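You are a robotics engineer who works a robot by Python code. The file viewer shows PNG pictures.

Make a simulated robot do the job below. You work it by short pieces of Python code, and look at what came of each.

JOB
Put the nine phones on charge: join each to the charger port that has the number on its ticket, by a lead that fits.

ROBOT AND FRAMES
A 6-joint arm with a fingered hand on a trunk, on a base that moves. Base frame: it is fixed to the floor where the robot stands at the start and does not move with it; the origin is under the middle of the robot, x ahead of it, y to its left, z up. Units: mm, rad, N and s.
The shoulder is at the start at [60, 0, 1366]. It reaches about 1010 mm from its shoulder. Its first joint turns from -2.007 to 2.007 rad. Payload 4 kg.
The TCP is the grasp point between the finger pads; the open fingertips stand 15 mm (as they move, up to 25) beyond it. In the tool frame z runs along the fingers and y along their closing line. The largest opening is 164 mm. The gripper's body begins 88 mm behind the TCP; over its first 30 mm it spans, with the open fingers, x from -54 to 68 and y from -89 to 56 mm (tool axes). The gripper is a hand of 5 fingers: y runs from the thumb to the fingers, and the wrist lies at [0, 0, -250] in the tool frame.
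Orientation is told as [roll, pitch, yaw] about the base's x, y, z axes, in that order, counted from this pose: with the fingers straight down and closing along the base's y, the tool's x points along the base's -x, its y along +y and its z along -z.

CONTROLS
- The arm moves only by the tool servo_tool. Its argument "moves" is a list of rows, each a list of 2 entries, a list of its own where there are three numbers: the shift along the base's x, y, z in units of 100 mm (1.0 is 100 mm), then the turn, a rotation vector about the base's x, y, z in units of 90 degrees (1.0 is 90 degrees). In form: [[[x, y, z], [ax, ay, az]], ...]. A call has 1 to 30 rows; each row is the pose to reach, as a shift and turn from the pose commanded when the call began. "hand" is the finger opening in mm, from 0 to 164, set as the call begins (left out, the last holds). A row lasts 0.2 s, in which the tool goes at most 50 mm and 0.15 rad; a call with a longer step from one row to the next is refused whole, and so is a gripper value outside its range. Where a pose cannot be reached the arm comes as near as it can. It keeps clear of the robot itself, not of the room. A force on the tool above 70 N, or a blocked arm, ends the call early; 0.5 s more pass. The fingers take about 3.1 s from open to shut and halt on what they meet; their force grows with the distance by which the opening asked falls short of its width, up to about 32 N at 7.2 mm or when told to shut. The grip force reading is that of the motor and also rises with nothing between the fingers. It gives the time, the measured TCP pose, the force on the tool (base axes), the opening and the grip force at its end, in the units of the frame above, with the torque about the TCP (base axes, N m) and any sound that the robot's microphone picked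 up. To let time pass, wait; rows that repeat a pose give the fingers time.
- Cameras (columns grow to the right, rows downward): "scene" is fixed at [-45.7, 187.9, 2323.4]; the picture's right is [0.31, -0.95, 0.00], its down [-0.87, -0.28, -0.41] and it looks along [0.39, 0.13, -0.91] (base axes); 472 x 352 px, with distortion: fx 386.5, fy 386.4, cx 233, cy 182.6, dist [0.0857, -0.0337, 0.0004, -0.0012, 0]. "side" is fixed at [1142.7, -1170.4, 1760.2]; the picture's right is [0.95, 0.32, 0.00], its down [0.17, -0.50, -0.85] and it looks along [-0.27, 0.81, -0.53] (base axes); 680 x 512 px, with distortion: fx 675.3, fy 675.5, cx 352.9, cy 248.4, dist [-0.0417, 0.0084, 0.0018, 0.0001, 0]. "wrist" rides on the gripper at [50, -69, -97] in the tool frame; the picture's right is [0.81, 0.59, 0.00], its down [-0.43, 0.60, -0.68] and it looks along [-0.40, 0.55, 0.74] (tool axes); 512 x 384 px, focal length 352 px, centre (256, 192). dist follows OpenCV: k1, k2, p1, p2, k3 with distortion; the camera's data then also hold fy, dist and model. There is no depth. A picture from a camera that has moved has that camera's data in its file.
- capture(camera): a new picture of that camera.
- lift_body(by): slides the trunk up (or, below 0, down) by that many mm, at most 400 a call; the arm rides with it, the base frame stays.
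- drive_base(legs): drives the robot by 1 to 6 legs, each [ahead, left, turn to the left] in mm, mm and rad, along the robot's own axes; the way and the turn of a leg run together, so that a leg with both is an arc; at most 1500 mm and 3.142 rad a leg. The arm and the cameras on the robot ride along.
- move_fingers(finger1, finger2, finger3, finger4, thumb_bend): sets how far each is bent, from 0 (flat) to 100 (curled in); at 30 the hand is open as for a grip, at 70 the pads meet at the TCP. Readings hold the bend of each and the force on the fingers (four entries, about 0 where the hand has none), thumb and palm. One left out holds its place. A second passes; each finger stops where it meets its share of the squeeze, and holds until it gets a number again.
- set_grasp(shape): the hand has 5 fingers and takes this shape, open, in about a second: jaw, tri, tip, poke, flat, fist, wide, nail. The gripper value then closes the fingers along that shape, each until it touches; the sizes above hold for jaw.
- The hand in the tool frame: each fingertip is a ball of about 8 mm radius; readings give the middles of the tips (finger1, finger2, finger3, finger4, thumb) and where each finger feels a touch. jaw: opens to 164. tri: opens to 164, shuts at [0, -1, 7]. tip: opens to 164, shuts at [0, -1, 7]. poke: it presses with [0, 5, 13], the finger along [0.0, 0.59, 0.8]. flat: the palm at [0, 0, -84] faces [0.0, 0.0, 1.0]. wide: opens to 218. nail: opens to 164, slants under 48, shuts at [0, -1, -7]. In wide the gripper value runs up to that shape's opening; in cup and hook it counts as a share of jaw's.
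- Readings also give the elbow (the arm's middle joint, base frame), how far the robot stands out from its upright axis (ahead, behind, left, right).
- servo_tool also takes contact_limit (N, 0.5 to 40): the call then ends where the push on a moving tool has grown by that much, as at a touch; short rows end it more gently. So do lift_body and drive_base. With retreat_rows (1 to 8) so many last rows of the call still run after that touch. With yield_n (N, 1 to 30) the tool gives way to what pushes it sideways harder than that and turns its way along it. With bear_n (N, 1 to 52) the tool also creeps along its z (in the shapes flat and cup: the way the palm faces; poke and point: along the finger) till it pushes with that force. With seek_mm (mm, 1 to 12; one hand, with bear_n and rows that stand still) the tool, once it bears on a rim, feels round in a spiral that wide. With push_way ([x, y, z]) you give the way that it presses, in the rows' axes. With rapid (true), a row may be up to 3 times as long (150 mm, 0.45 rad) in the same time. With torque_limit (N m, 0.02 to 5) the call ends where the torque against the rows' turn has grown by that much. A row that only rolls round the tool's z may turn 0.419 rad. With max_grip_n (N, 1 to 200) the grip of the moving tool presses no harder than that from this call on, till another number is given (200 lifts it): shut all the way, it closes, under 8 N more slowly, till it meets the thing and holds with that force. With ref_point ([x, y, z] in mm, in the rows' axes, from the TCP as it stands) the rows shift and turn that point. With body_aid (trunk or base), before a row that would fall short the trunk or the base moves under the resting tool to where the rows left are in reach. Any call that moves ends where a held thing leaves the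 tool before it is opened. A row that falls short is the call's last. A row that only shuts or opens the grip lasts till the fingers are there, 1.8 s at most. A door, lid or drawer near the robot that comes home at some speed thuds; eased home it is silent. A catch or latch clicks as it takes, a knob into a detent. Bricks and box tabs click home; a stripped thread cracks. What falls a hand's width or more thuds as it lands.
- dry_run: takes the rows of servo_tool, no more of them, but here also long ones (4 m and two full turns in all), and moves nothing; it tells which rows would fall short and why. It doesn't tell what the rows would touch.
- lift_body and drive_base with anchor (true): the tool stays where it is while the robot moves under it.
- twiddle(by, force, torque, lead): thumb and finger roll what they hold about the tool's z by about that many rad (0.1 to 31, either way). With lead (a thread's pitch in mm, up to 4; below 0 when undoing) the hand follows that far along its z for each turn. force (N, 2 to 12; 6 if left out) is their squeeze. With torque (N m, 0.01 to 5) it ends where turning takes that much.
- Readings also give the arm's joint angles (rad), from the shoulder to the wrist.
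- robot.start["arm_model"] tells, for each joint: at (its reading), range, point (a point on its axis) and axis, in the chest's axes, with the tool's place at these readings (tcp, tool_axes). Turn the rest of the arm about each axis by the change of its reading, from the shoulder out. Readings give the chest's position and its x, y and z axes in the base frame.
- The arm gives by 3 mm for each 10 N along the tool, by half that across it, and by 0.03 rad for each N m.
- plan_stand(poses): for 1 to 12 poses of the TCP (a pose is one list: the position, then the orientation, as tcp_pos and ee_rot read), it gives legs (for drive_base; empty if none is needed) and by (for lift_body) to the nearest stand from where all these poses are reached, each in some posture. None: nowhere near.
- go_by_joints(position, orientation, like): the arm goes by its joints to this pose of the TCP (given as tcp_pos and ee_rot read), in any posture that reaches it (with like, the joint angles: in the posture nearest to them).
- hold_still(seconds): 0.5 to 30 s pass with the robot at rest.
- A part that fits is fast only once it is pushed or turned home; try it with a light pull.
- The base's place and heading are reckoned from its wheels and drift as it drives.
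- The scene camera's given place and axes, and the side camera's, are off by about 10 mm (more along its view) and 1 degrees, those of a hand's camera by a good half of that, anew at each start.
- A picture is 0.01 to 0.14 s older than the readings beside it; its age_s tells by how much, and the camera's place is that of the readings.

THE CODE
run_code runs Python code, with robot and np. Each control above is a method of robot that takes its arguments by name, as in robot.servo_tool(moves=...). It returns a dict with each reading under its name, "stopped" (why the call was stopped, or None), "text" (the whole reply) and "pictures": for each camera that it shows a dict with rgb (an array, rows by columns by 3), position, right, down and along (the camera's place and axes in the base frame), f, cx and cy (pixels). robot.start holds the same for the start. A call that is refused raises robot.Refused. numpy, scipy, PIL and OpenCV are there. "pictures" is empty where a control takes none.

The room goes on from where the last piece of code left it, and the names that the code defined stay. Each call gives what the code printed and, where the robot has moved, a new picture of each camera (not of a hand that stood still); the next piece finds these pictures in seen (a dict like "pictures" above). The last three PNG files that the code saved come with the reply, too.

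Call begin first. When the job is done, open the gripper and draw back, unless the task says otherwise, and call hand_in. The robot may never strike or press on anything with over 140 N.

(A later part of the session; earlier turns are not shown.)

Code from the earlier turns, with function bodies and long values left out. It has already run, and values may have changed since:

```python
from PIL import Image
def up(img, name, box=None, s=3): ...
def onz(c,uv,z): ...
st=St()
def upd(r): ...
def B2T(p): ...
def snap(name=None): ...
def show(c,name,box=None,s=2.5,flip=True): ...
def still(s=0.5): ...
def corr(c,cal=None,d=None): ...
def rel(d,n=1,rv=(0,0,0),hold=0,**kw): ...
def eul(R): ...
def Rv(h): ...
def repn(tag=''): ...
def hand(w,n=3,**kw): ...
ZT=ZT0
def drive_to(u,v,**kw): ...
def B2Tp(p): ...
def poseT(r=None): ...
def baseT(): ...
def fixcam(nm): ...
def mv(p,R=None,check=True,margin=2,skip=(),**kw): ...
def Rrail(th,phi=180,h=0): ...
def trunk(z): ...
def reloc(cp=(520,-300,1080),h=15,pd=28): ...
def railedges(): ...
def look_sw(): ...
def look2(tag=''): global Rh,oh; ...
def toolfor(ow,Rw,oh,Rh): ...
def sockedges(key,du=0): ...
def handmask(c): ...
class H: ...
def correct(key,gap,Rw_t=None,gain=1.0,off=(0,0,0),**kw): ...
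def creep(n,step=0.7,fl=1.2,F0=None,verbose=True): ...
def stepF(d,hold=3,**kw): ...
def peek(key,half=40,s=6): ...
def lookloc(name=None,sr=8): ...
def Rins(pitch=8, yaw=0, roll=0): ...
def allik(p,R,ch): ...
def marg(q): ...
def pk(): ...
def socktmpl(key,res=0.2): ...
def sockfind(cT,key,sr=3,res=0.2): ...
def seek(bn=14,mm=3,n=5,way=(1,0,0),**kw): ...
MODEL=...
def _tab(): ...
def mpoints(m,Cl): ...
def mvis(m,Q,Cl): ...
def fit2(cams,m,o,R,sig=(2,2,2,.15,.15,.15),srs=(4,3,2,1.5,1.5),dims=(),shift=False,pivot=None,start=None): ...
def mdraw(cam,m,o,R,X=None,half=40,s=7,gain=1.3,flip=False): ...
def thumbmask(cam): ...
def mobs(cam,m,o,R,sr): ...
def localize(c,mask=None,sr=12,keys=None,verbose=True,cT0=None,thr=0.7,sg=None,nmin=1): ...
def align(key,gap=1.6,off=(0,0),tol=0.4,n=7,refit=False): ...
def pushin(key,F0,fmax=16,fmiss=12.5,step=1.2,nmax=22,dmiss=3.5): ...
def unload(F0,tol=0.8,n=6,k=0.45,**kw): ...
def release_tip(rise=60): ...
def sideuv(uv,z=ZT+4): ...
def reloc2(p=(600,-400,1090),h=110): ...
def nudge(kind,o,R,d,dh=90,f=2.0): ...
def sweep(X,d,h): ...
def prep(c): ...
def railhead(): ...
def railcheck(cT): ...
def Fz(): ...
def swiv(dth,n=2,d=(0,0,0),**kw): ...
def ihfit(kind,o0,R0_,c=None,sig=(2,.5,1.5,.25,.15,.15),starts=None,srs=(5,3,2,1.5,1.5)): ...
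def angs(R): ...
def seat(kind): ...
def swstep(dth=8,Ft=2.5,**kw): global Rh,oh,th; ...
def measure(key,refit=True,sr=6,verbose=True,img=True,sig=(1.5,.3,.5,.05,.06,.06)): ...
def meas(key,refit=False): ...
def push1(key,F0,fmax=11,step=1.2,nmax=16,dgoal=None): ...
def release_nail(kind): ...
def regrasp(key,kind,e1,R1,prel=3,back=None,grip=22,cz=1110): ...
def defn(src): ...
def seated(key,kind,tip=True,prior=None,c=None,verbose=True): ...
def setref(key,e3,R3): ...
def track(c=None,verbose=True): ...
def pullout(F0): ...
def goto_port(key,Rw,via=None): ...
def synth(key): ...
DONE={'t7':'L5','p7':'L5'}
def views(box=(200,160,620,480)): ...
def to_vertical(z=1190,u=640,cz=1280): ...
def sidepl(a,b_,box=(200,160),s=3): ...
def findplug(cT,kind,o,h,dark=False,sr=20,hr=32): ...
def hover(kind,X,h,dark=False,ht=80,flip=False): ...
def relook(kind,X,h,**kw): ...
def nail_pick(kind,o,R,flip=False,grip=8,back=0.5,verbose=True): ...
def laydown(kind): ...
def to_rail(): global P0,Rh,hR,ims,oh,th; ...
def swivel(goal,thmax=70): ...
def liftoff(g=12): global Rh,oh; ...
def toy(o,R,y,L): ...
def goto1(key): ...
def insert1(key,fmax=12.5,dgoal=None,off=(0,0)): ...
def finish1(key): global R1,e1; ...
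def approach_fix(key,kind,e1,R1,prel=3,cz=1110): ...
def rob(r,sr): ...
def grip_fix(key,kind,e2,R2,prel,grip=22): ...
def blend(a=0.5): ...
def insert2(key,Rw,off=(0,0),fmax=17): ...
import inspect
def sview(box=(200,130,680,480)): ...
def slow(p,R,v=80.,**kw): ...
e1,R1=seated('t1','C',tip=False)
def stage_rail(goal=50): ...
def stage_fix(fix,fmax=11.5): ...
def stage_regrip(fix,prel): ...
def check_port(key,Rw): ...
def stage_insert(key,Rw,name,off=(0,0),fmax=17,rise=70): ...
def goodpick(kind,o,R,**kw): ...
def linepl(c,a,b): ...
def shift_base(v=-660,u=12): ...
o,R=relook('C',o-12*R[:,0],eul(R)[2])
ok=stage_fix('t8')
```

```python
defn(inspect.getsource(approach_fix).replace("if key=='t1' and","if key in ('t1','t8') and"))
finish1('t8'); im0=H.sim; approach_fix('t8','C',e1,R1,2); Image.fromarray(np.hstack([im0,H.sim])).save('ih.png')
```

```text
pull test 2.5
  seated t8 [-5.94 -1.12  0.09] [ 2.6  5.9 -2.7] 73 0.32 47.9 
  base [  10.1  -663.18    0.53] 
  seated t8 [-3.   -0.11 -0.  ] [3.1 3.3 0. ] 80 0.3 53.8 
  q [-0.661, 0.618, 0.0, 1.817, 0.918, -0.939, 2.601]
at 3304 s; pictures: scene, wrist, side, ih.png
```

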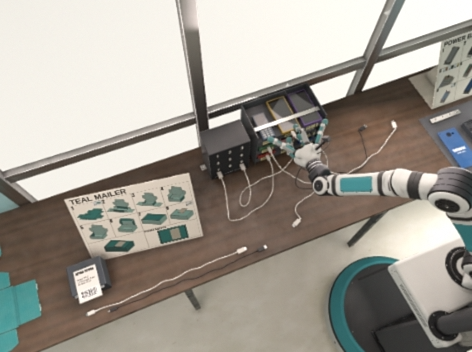

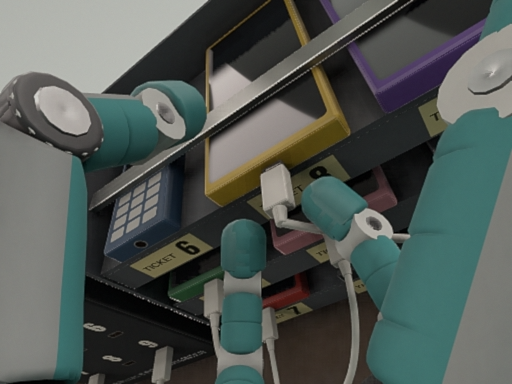

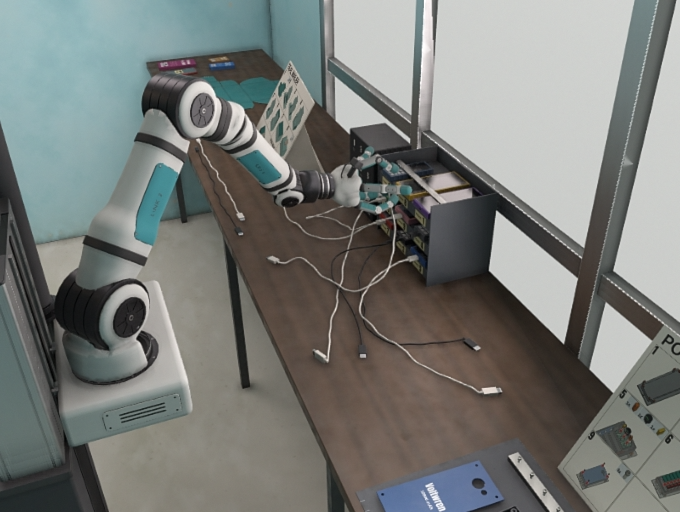

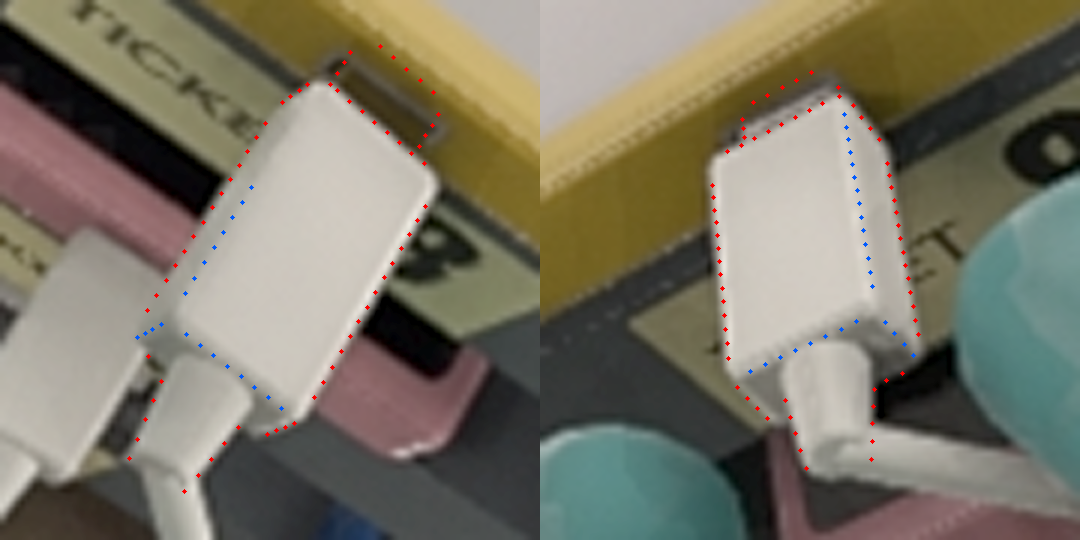

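```python
def stage_home(key,name,prel=2,fmax=17,rise=70):
    kind=H.kind; grip_fix(key,kind,H.e2,H.R2,prel); im=H.im; l=MODEL[kind]['l']; H.F1=H.F0; H.d=None
    e=meas(key); e=meas(key); print('  start',e.round(1))
    e,F=pushin(key,H.F0,fmax=fmax,fmiss=16,dmiss=l*0.45,step=1.4); track()
    if e[0]<l+0.6: Image.fromarray(np.hstack([im,H.tim])).save('ih.png'); repn('NOT HOME?'); return False
    print(unload(H.F1,tol=1.2)); hand(22,6); release_tip(rise); still(0.5); e,R_=seated(key,kind,tip=False); Image.fromarray(np.hstack([im,H.sim])).save('ih.png'); DONE[key]=name; return True
print(stage_home('t8','L1')); sc=sview()
```

```text
seated t8 [-3.21 -0.19  0.1 ] [3.6 4.4 0.3] 80 0.33 54.7 
  seated t8 [-3.89 -0.14  0.03] [3.7 2.8 2.6] 27 0.76 9.4 
  grip err [ 0.6 -0.1 -2.2] F [ 0.1 -0.4  0.4]
  gripped p [ 743.41 -346.04 1033.75] w 1.9 gf 16.4 ff [0.0, 11.2, 9.8, 0.1, 14.9, 0.1] F [-0.4  -0.08 -0.12] tips [8.7, 10.0, 6.8] [-10.0, 11.6, 6.1] [0.9, 7.0, 0.0] [[5.0, 10.4, 11.3], [-6.7, 11.3, 11.5], [-0.5, 7.8, 9.3]] 
  seated t8 [-4.33 -0.18 -0.08] [4.4 1.1 4.8] 29 0.7 10.4 
  inhand [ 0.15 -1.64 20.88] [ 5.1 -4.6 -0.3]
  start [ 2.7  0.4 -0.2]
Traceback (most recent call last):
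  File "code240", line 7, in <module>
    print(stage_home('t8','L1')); sc=sview()
          ~~~~~~~~~~^^^^^^^^^^^
  File "code240", line 4, in stage_home
    e,F=pushin(key,H.F0,fmax=fmax,fmiss=16,dmiss=l*0.45,step=1.4); track()
        ~~~~~~^^^^^^^^^^^^^^^^^^^^^^^^^^^^^^^^^^^^^^^^^^^^^^^^^^^
  File "code126", line 14, in pushin
    rel([step,np.clip(0.2*F[1],-.5,.5)*(abs(F[1])>.6),np.clip(0.2*F[2],-.6,.6)*(abs(F[2])>.6)],1,hold=3); F=B2T(st.r['mean force'])-F0
                                                                                                                ~~~~^^^^^^^^^^^^^^
KeyError: 'mean force'
at 3328 s; pictures: scene, wrist, side
```

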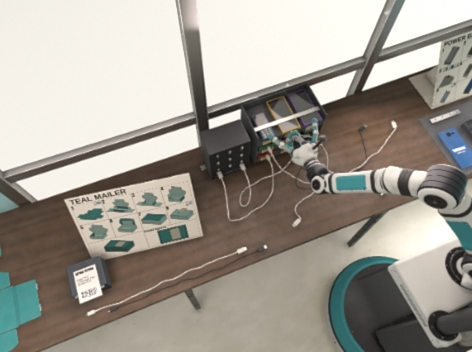

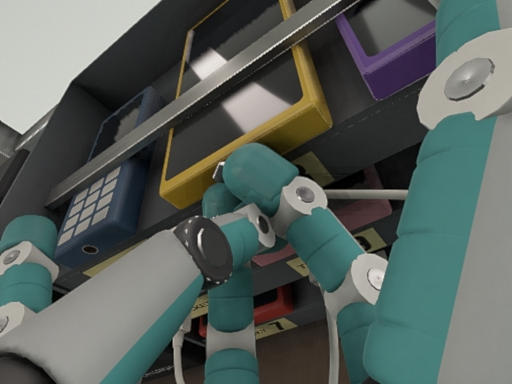

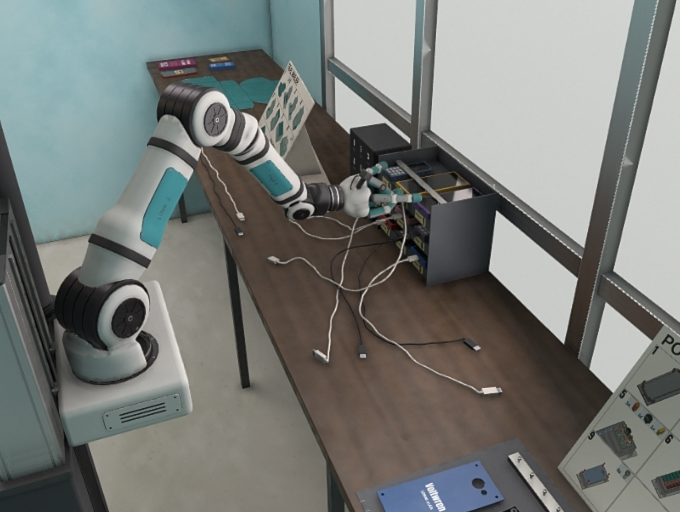

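```python
print(st.r['text'][:1500]); c=snap(); show(c,'w.png',s=2.5); sc=sview((330,140,450,260)); up(sc['rgb'],'side.png',box=(330,140,450,260),s=8)
```

```text
time: 3328.1
tcp_pos: [814.0, 213.9, 1030.6]
ee_rot: [-1.457, 0.005, 2.261]
wrist_force: [-2.0, -1.0, -0.1]
ft_torque: [0.06, -0.02, 0.0]
grip_width: 0.0
finger_force: 21.8
shape: tip
bend: [27.0, 76.0, 71.0, 24.0, 88.0]
finger forces: [0.1, 11.7, 10.9, 0.0, 0.1, 0.0]
fingertips: [[89.1, -28.7, 5.0], [8.3, -8.2, -2.3], [-8.6, 3.9, 2.6], [-92.8, -29.7, 4.9], [0.5, 19.5, -6.2]]
touch: [-, [4.6, -4.2, 5.4], [-6.2, -0.2, 2.8], -, -]
joint angles: [-0.627, 0.705, 0.0, 1.773, 0.813, -0.951, 2.67]
elbow: [554.6, -219.1, 1353.3]
joints allow a turn about the tool's z of: [0.349, -5.585]
trunk travel left (down, up): [-638.0, 352.0]
robot x, y, heading: [442.9, -509.5, 0.703]
stands out: [764.0, 339.0, 420.0, 316.0]
chest position: [444.6, -505.2, 1109.2]
chest axes: [[0.766, 0.6428, -0.0013], [-0.6428, 0.766, -0.0021], [-0.0003, 0.0024, 1.0]]
stops so far: 1
stopped in row 2: the held thing left the tool; the commanded pose is now the measured one
at 3328 s; pictures: w.png, side.png
```

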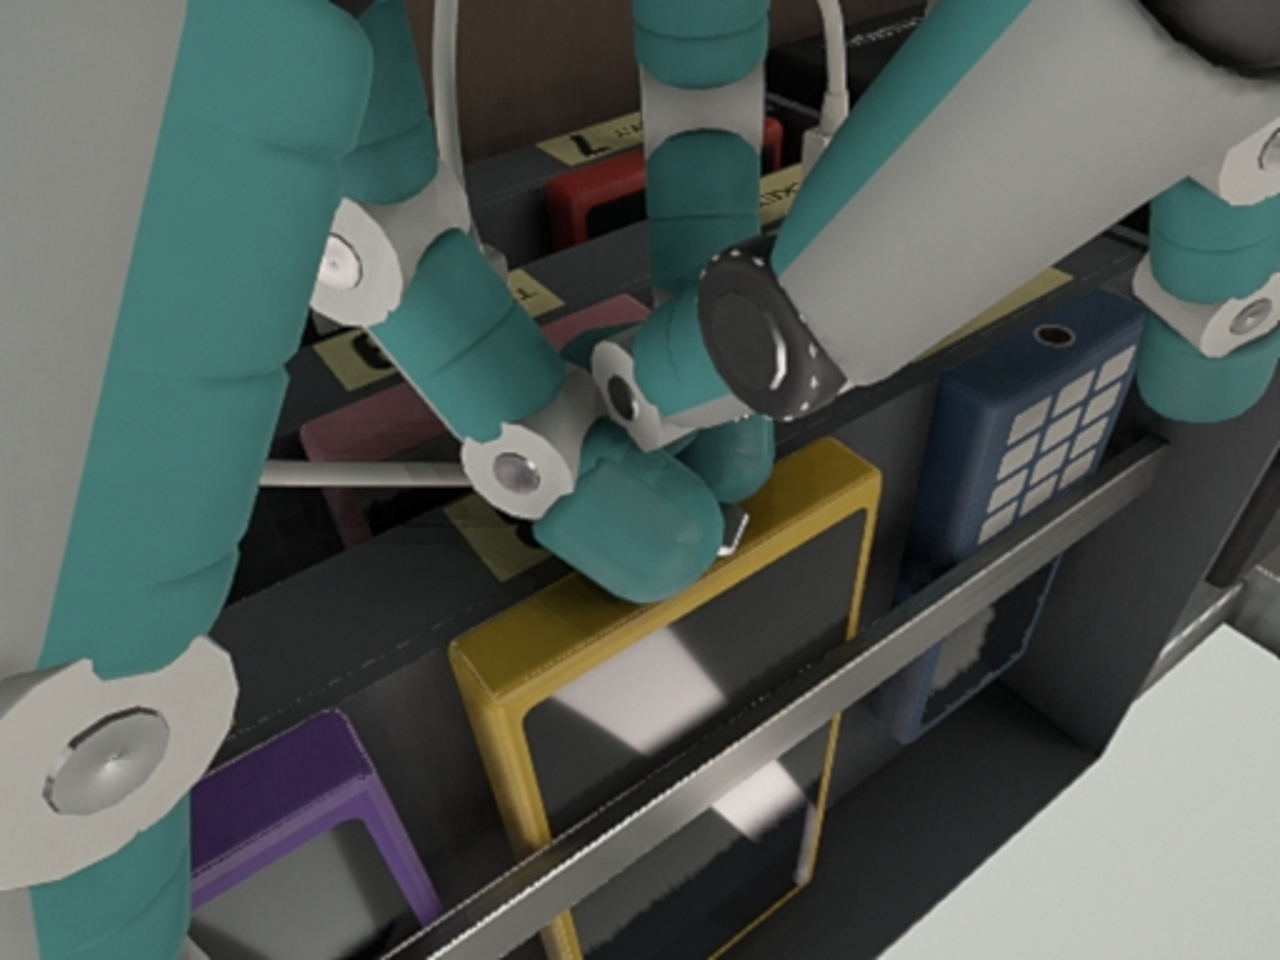

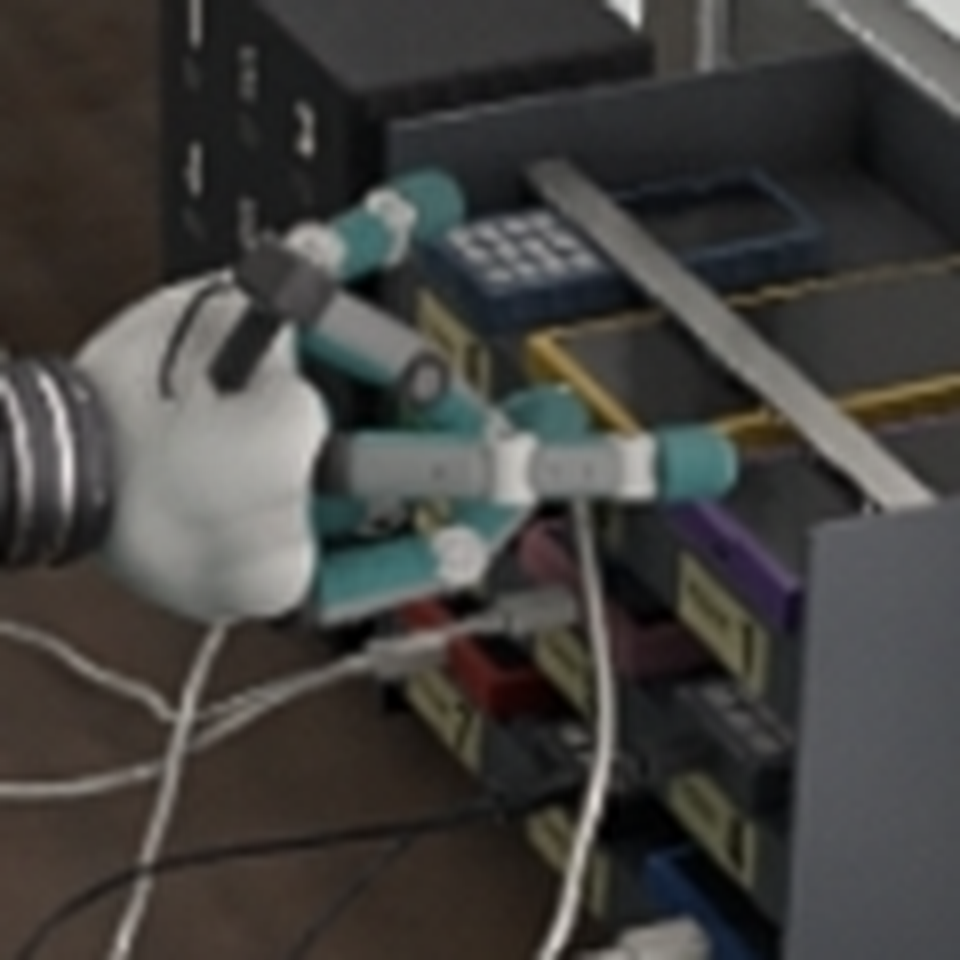

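```python
for i in range(4):
    rel([-2,0,0],1,hold=3); print(B2T(st.r.get('mean force',st.r['wrist_force'])).round(1),st.r['finger forces'][:5],st.r['stopped'] or '')
show(snap(),'w0.png',s=2)
rel([-25,0,10],5,hold=3); repn(); show(snap(),'w.png',s=2); sc=fixcam('side'); up(sc['rgb'],'side.png',box=(320,140,440,260),s=8)
```

```text
[-0.1  0.2 -0.2] [0.0, 11.7, 10.8, 0.1, 0.0] 
[-0.3 -0.1  0.1] [0.0, 12.3, 11.4, 0.1, 0.0] 
[-0.1 -0.  -0.2] [0.1, 12.3, 11.5, 0.1, 0.0] 
[0.2 0.1 0.1] [0.0, 12.2, 11.4, 0.1, 0.1] 
 p [ 724.46 -344.93 1041.55] w 0.0 gf 21.8 ff [0.0, 12.3, 11.3, 0.0, 0.0, 0.1] F [-0.15 -0.2   0.03] tips [9.1, -9.1, -1.3] [-8.3, 1.3, 2.5] [0.1, 22.2, -6.7] [[6.6, -5.4, 6.4], [-4.4, -0.8, 3.7]]
at 3334 s; pictures: scene, wrist, side, w0.png, w.png, side.png
```

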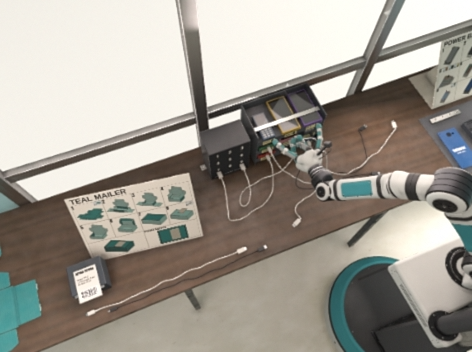

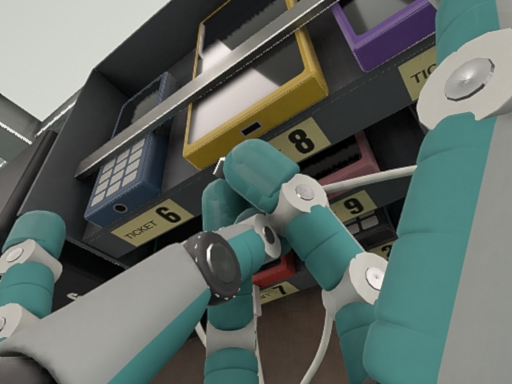

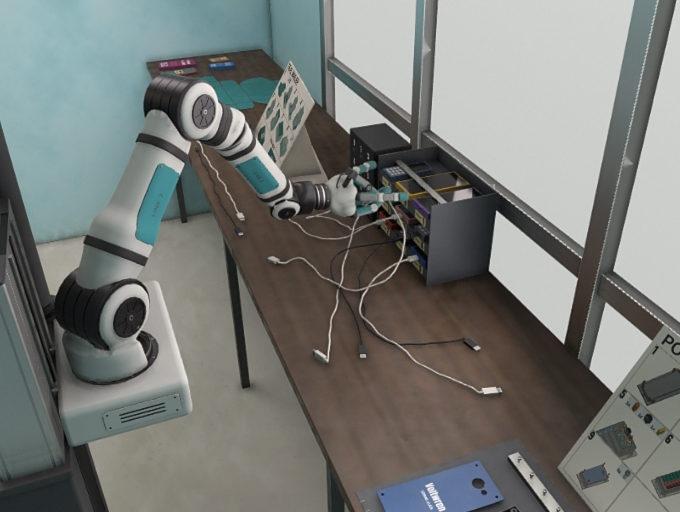

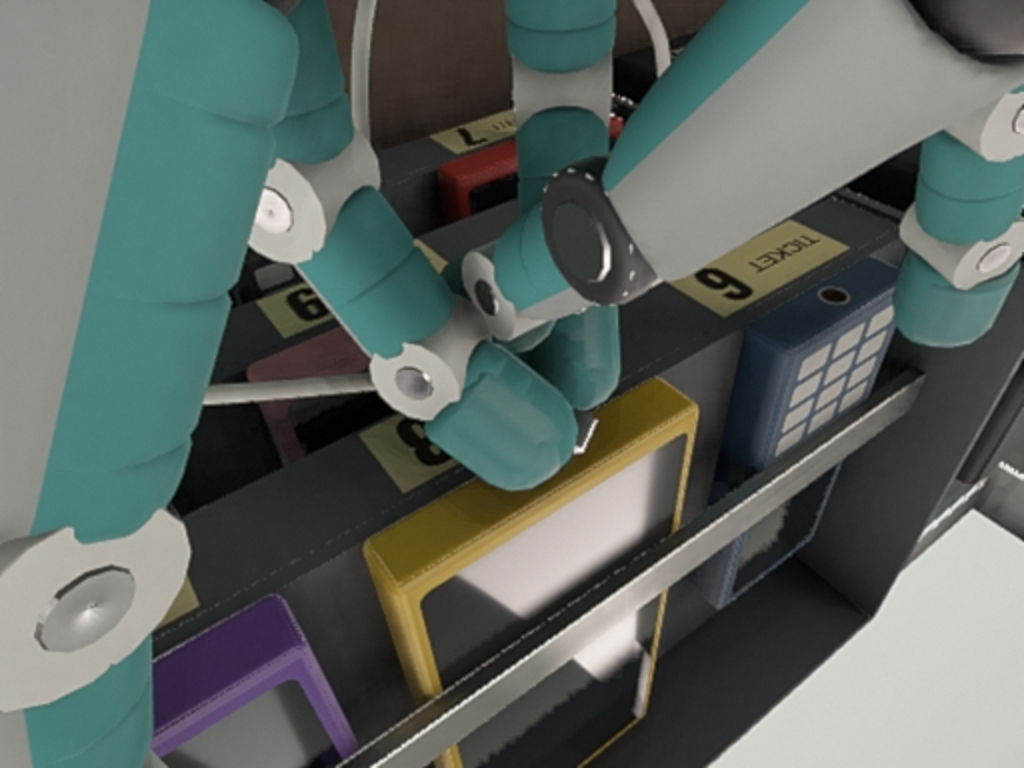

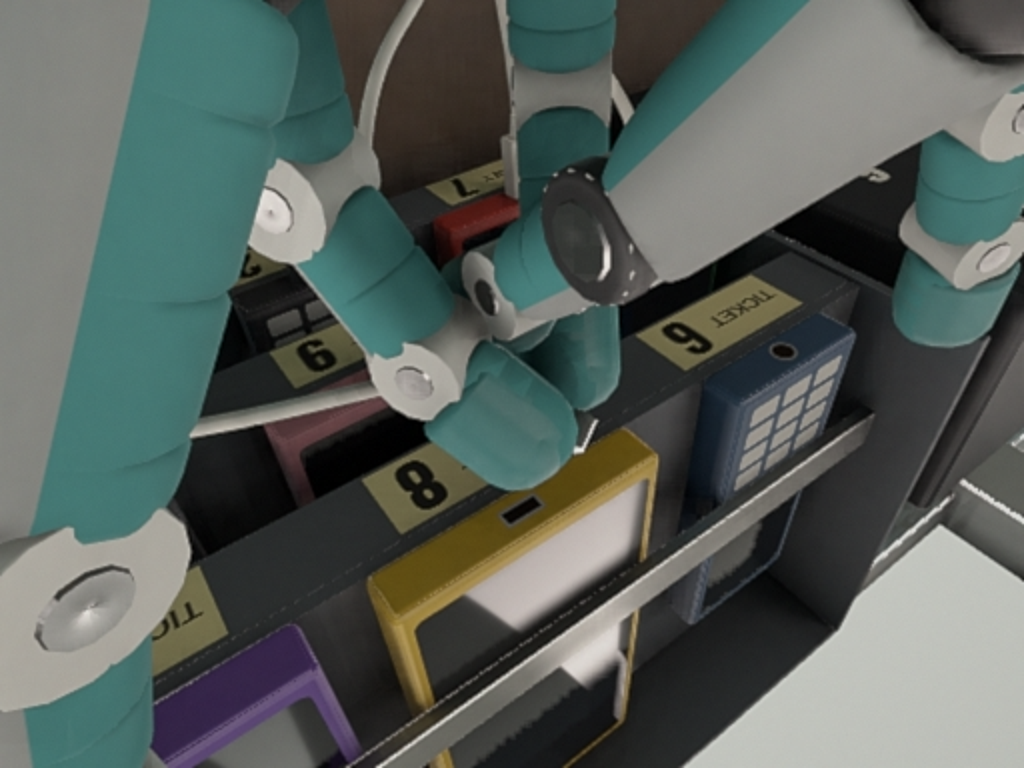

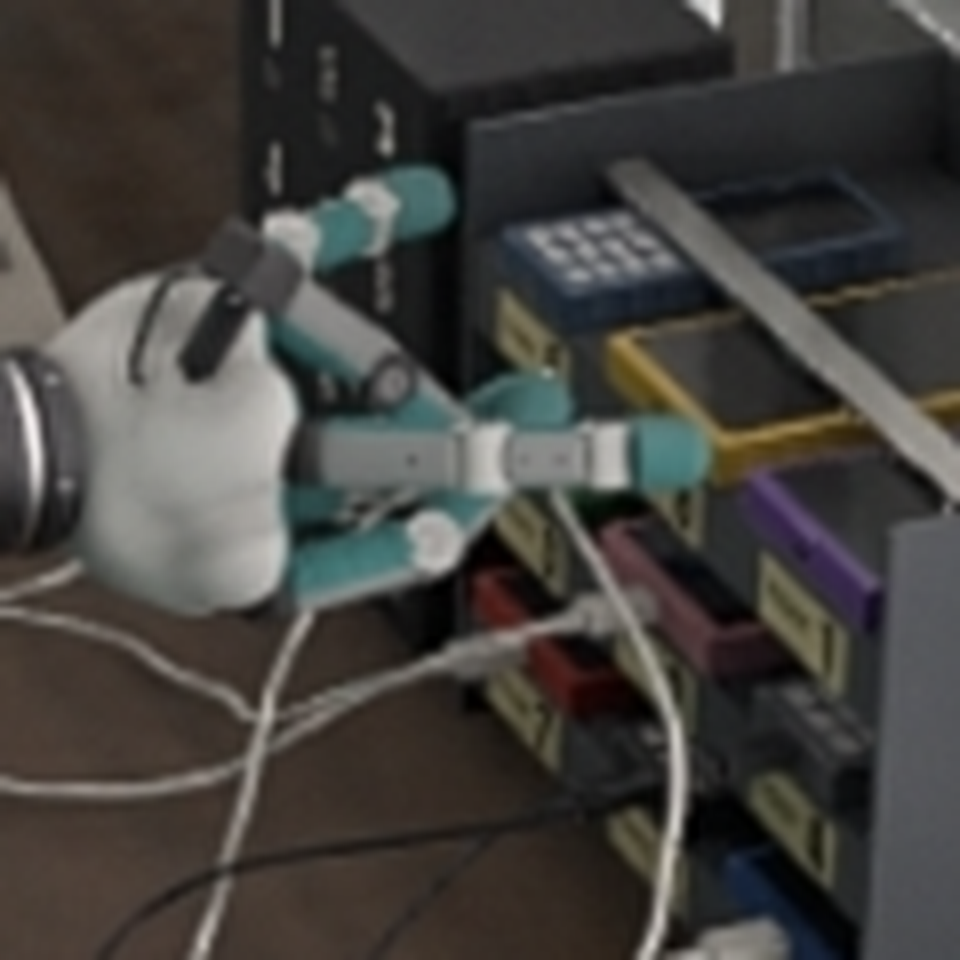

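```python
p,R=poseT(); mv([660,-380,1110],R); mv([600,-450,1130],Rrail(72,0)); trunk(1280); mv([540,-420,1100],Rv(0)); repn()
slow([480,-400,960],Rv(-60),120); slow([465,-400,895],Rv(-70),80); repn(); show(snap(),'w.png',s=2); sc=sview()
```

```text
Traceback (most recent call last):
  File "code243", line 1, in <module>
    p,R=poseT(); mv([660,-380,1110],R); mv([600,-450,1130],Rrail(72,0)); trunk(1280); mv([540,-420,1100],Rv(0)); repn()
                                                                                      ~~^^^^^^^^^^^^^^^^^^^^^^^
  File "code80", line 37, in mv
    if w>1.5 or mj>0.8: raise RuntimeError(f'unreachable {w:.1f} {mj:.2f} {q}')
                        ^^^^^^^^^^^^^^^^^^^^^^^^^^^^^^^^^^^^^^^^^^^^^^^^^^^^^^^
RuntimeError: unreachable 62.0 0.57 [-0.57  0.43  0.    1.89  2.86 -0.79 -0.79]
at 3342 s; pictures: scene, wrist, side
```

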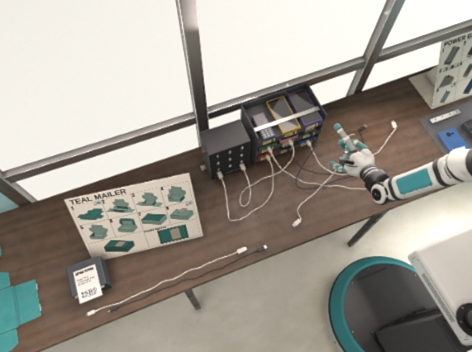

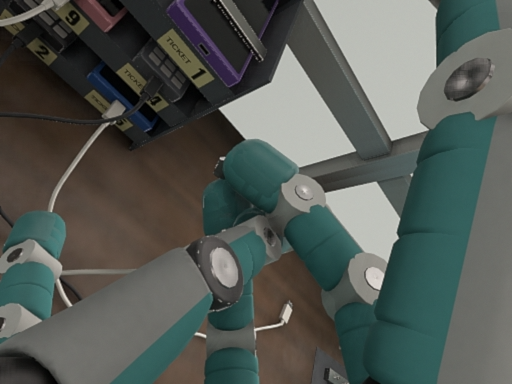

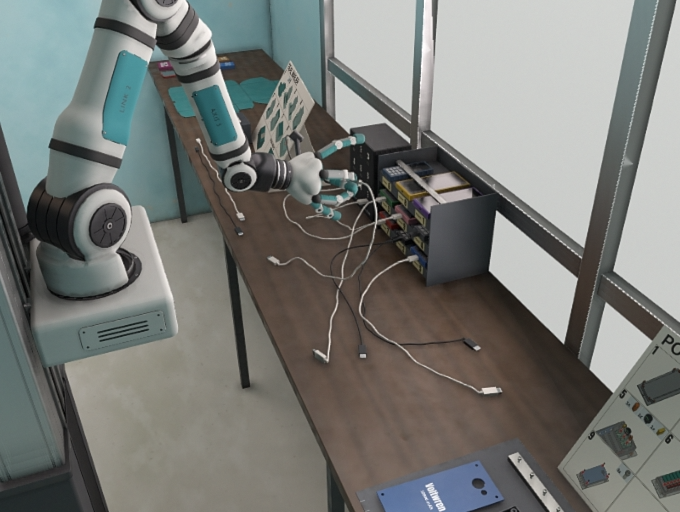

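```python
drive_to(15,-455,anchor=True); vb=B2Tp(st.r['chest position'])[1]; print(baseT(),vb,st.r['joint angles'])
mv([600,vb,1130],Rrail(72,0)); mv([580,vb,1100],Rv(0)); repn()
slow([490,-410,960],Rv(-50),120); slow([465,-400,895],Rv(-60),80); repn(); show(snap(),'w.png',s=2); sc=sview()
```

```text
[  20.55 -517.31    0.87] -516.4927509058127 [-0.202, 0.361, 0.0, 2.553, 0.237, -1.037, 1.522]
short 42.9 0.008
Traceback (most recent call last):
  File "code244", line 2, in <module>
    mv([600,vb,1130],Rrail(72,0)); mv([580,vb,1100],Rv(0)); repn()
                                   ~~^^^^^^^^^^^^^^^^^^^^^
  File "code80", line 37, in mv
    if w>1.5 or mj>0.8: raise RuntimeError(f'unreachable {w:.1f} {mj:.2f} {q}')
                        ^^^^^^^^^^^^^^^^^^^^^^^^^^^^^^^^^^^^^^^^^^^^^^^^^^^^^^^
RuntimeError: unreachable 60.2 1.49 [-0.08  0.38  0.    1.97  2.86 -0.76 -1.28]
at 3346 s; pictures: scene, wrist, side
```

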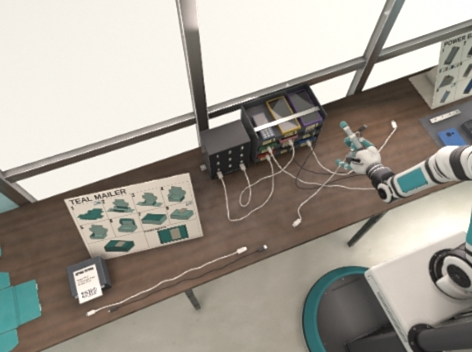

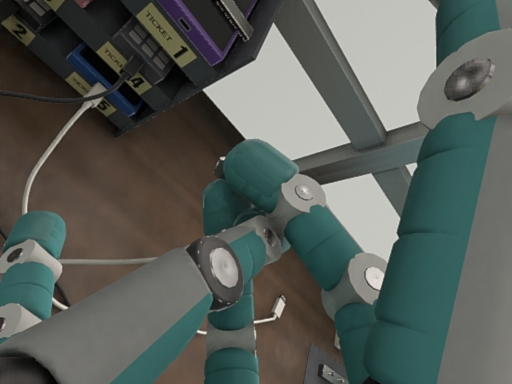

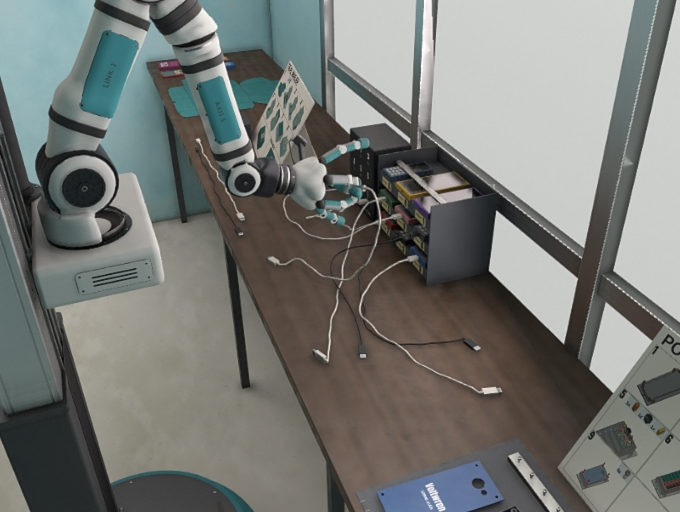

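```python
vb=B2Tp(st.r['chest position'])[1]; print(poseT()[0],vb)
mv([650,vb,1180],Rrail(72,0)); print(st.r['joint angles']); mv([640,vb,1150],Rv(0)); repn()
slow([490,-410,960],Rv(-50),120); slow([465,-400,895],Rv(-60),80); repn(); show(snap(),'w.png',s=2); sc=sview()
```

```text
[ 600.16 -473.66 1131.95] -516.7741078385077
[0.01, 0.271, 0.0, 2.445, 0.014, -0.827, 1.562]
 p [ 639.81 -517.   1152.85] w 0.0 gf 21.6 ff [0.1, 11.9, 11.6, 0.0, 0.1, 0.0] F [-0.04  0.42 -0.5 ] tips [8.2, -8.9, -1.2] [-8.3, 1.3, 2.5] [0.6, 22.5, -6.7] [[6.2, -7.5, 6.6], [-5.1, -1.1, 4.5]] 
 p [ 466.69 -400.03  896.75] w 0.0 gf 22.2 ff [0.0, 11.8, 11.6, 0.0, 0.1, 0.0] F [ 0.42 -0.6   0.1 ] tips [8.2, -8.9, -1.2] [-8.3, 1.3, 2.5] [0.6, 22.5, -6.7] [[5.3, -7.0, 6.2], [-4.9, -1.1, 4.2]]
at 3356 s; pictures: scene, wrist, side, w.png, side.png
```

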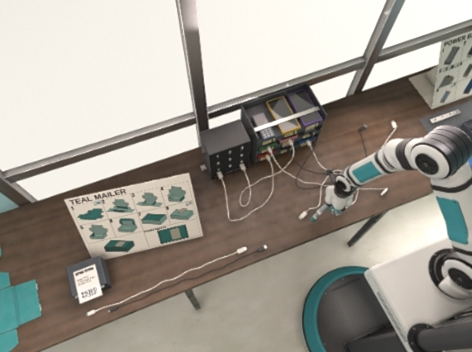

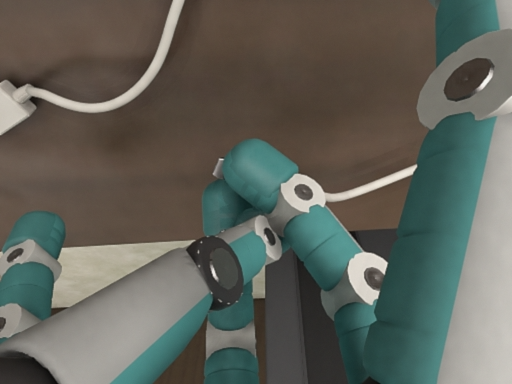

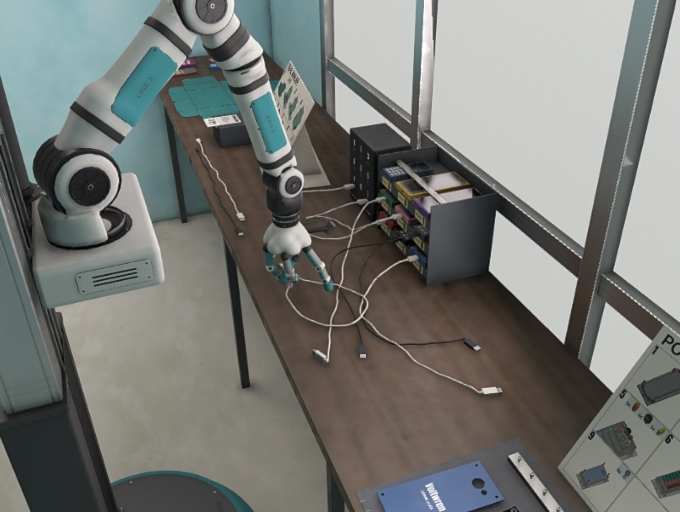

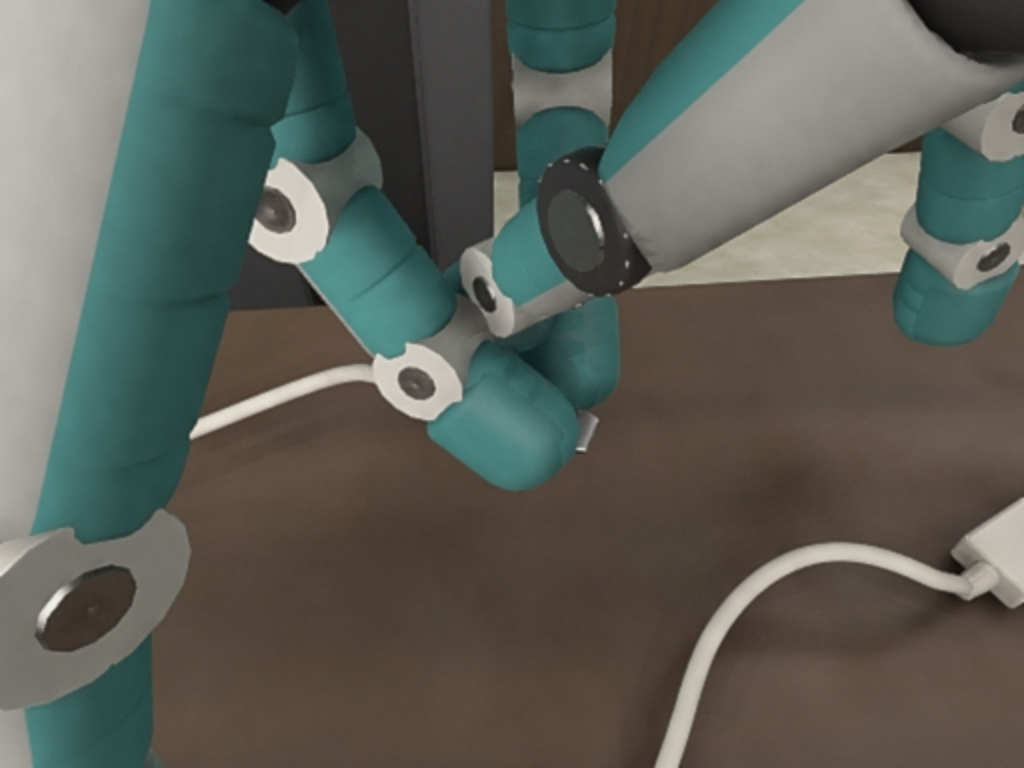

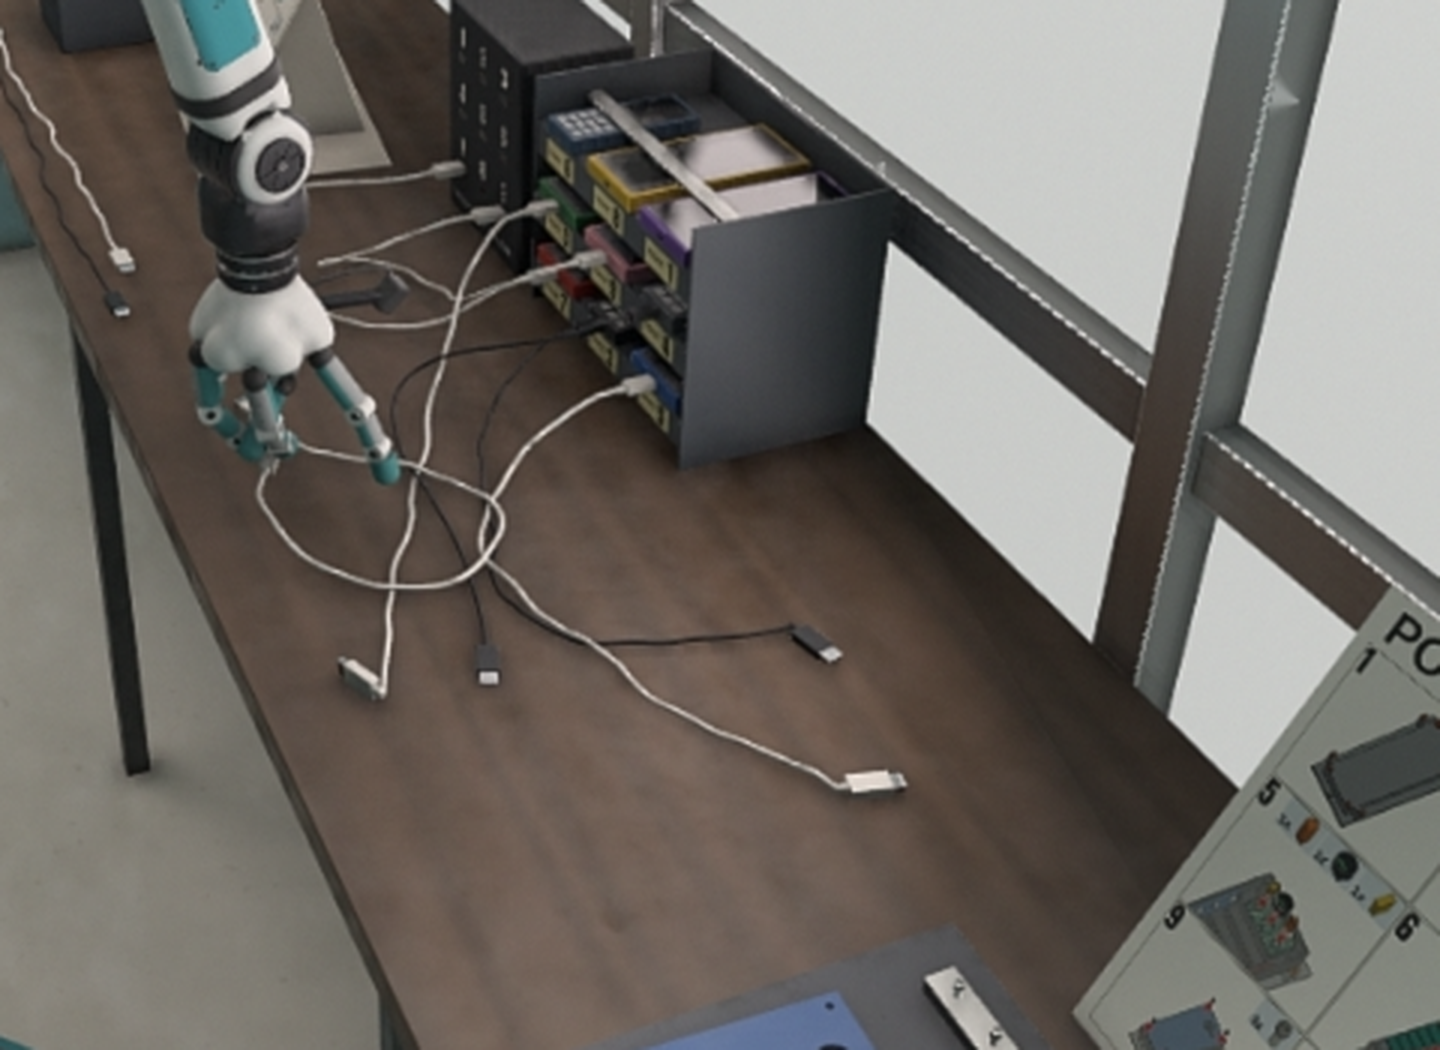

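```python
slow([470,-435,885],Rv(-60),60); rel([0,0,-22],6,hold=1,contact_limit=1.5); repn('down')
hand(10,5,max_grip_n=200); hand(40,5); show(snap(),'w0.png',s=1.5); rel([0,0,60],5,hold=1); upd(robot.set_grasp(shape='nail')); hand(70,3); rel([0,0,30],2,hold=3); show(snap(),'w.png',s=1.5); sc=sview((200,200,520,440))
```

```text
down p [ 468.34 -436.05  865.75] w 0.0 gf 21.9 ff [0.0, 11.7, 10.9, 0.0, 0.0, 0.0] F [ 0.28 -0.61  0.1 ] tips [8.2, -8.9, -1.2] [-8.3, 1.3, 2.5] [0.6, 22.5, -6.7] [[6.2, -7.1, 6.3], [-4.3, -0.9, 3.9]] stopped in row 7: the force on the tool changed by as much as was asked; the commanded pose now lies on the row's line, as far along as the tool got
at 3371 s; pictures: scene, wrist, side, w0.png, w.png, side.png
```

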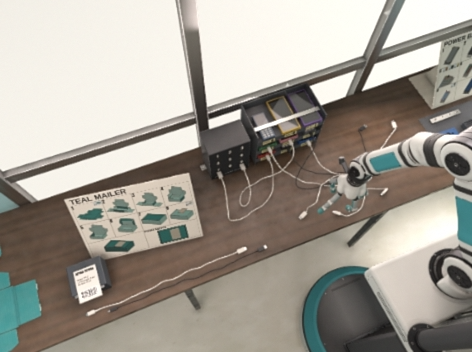

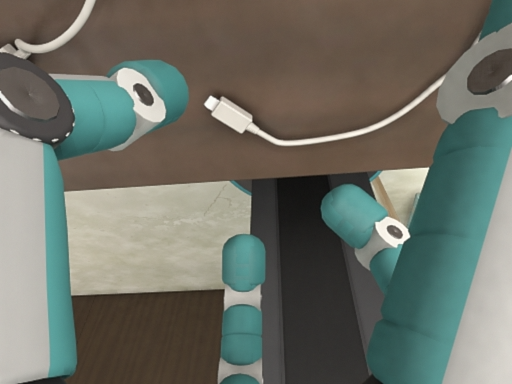

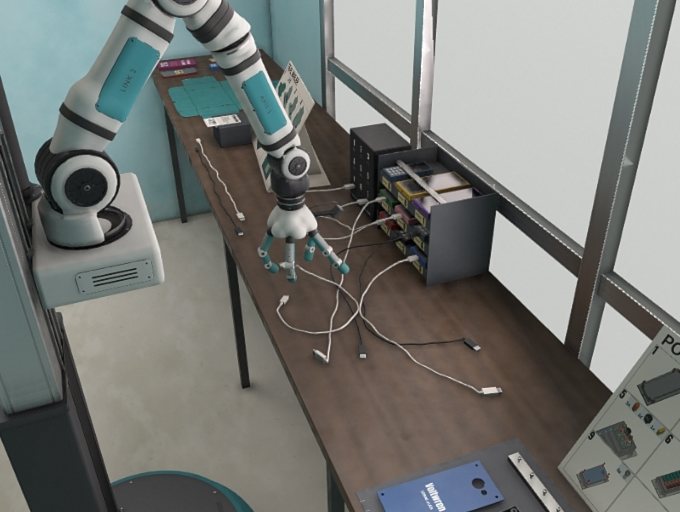

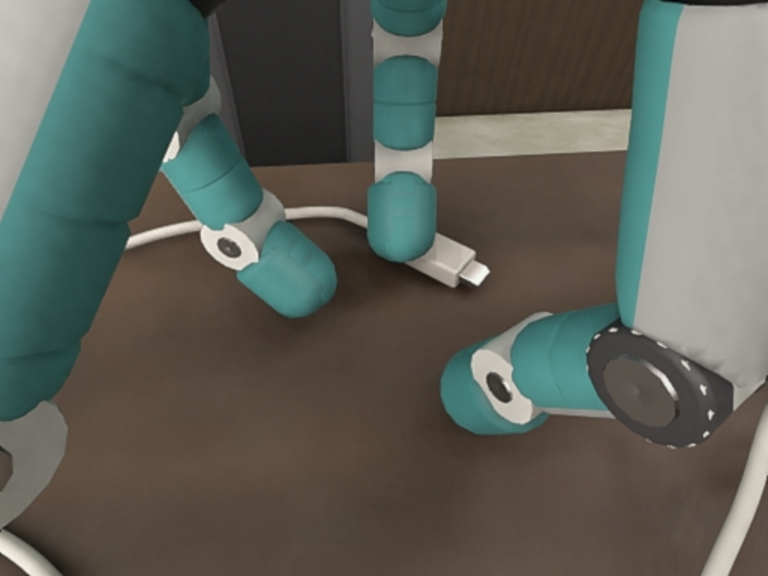

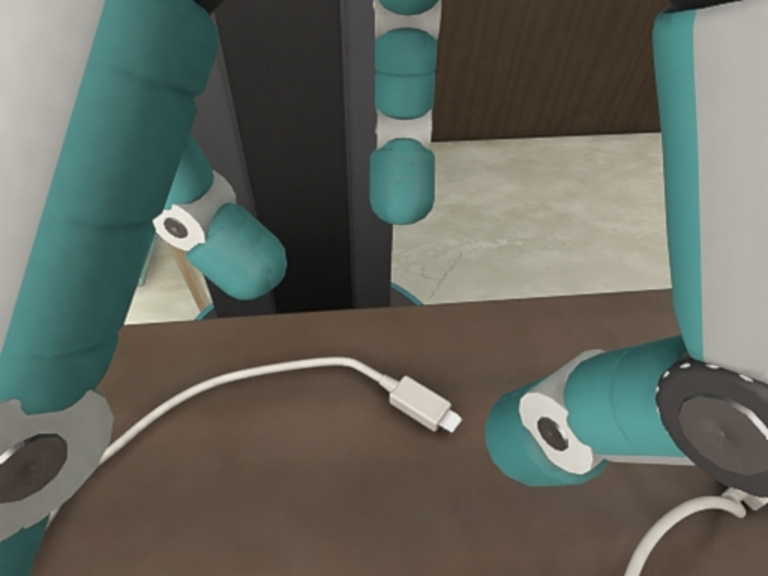

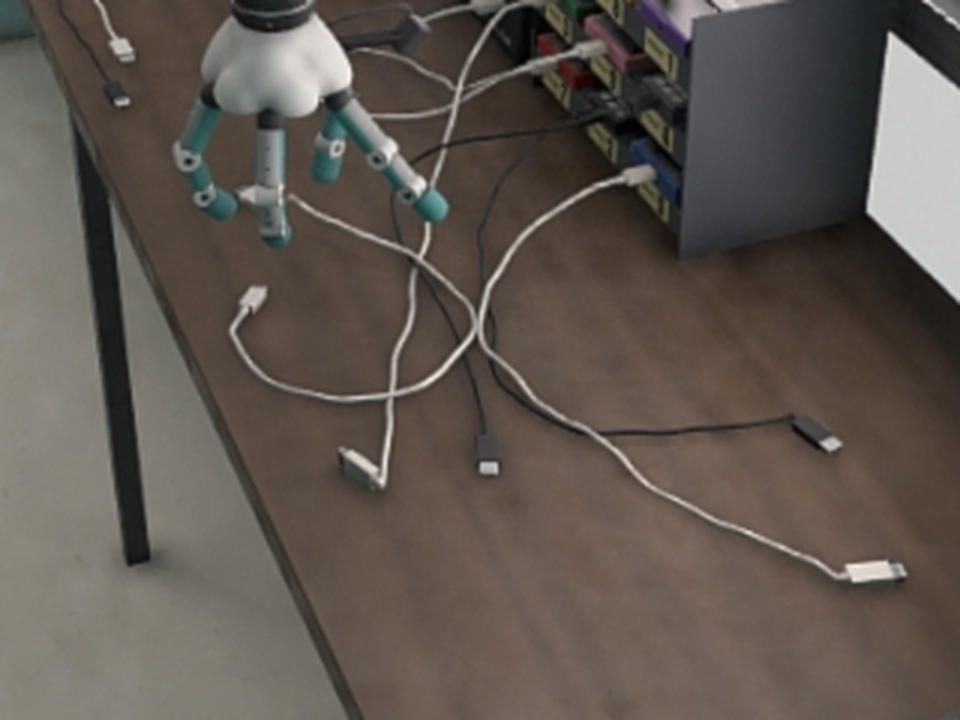

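```python
defn(inspect.getsource(grip_fix).replace("    if np.abs(d).max()>1: rel(d,1,hold=3)\n","    if H.score<(10 if H.dark else 18): Image.fromarray(np.hstack([im1,H.sim])).save('ih.png'); raise RuntimeError('plug moved?')\n    if np.abs(d).max()>1: rel(d,1,hold=3)\n"))
H.kind='C'; H.dark=False; cT=corr(snap()); a=onz(cT,(250,126),ZT+4); b=onz(cT,(206,100),ZT+4); h=np.degrees(np.arctan2(*(b-a)[1::-1])); X=0.6*a+0.4*b; print(X,h)
mv([450,-420,1010],Rv(0)); o,R=hover('C',X,h)
ok=goodpick('C',o,R,back=1.5); print(ok)
```

```text
[ 440.92 -423.04  855.3 ] 50.17338553843702
plug [ 454.6 -412.7  855. ] 48.1 95 0.43 61.1
picked p [ 442.28 -425.29  875.05] w 11.9 gf 7.7 ff [0.0, 3.7, 3.5, 0.0, 7.3, 0.1] F [ 0.18 -0.03 -0.17] tips [8.7, 10.4, -8.3] [-8.1, 11.4, -7.5] [-0.1, -13.5, -6.9] [[8.0, 3.5, -3.3], [-8.1, 5.3, -2.9], [1.5, -8.1, -5.5]] 
  in hand [13.7 -1.2 -4.2] th -3 yaw 3 roll -0 25.7
True
at 3387 s; pictures: scene, wrist, side, ih.png
```

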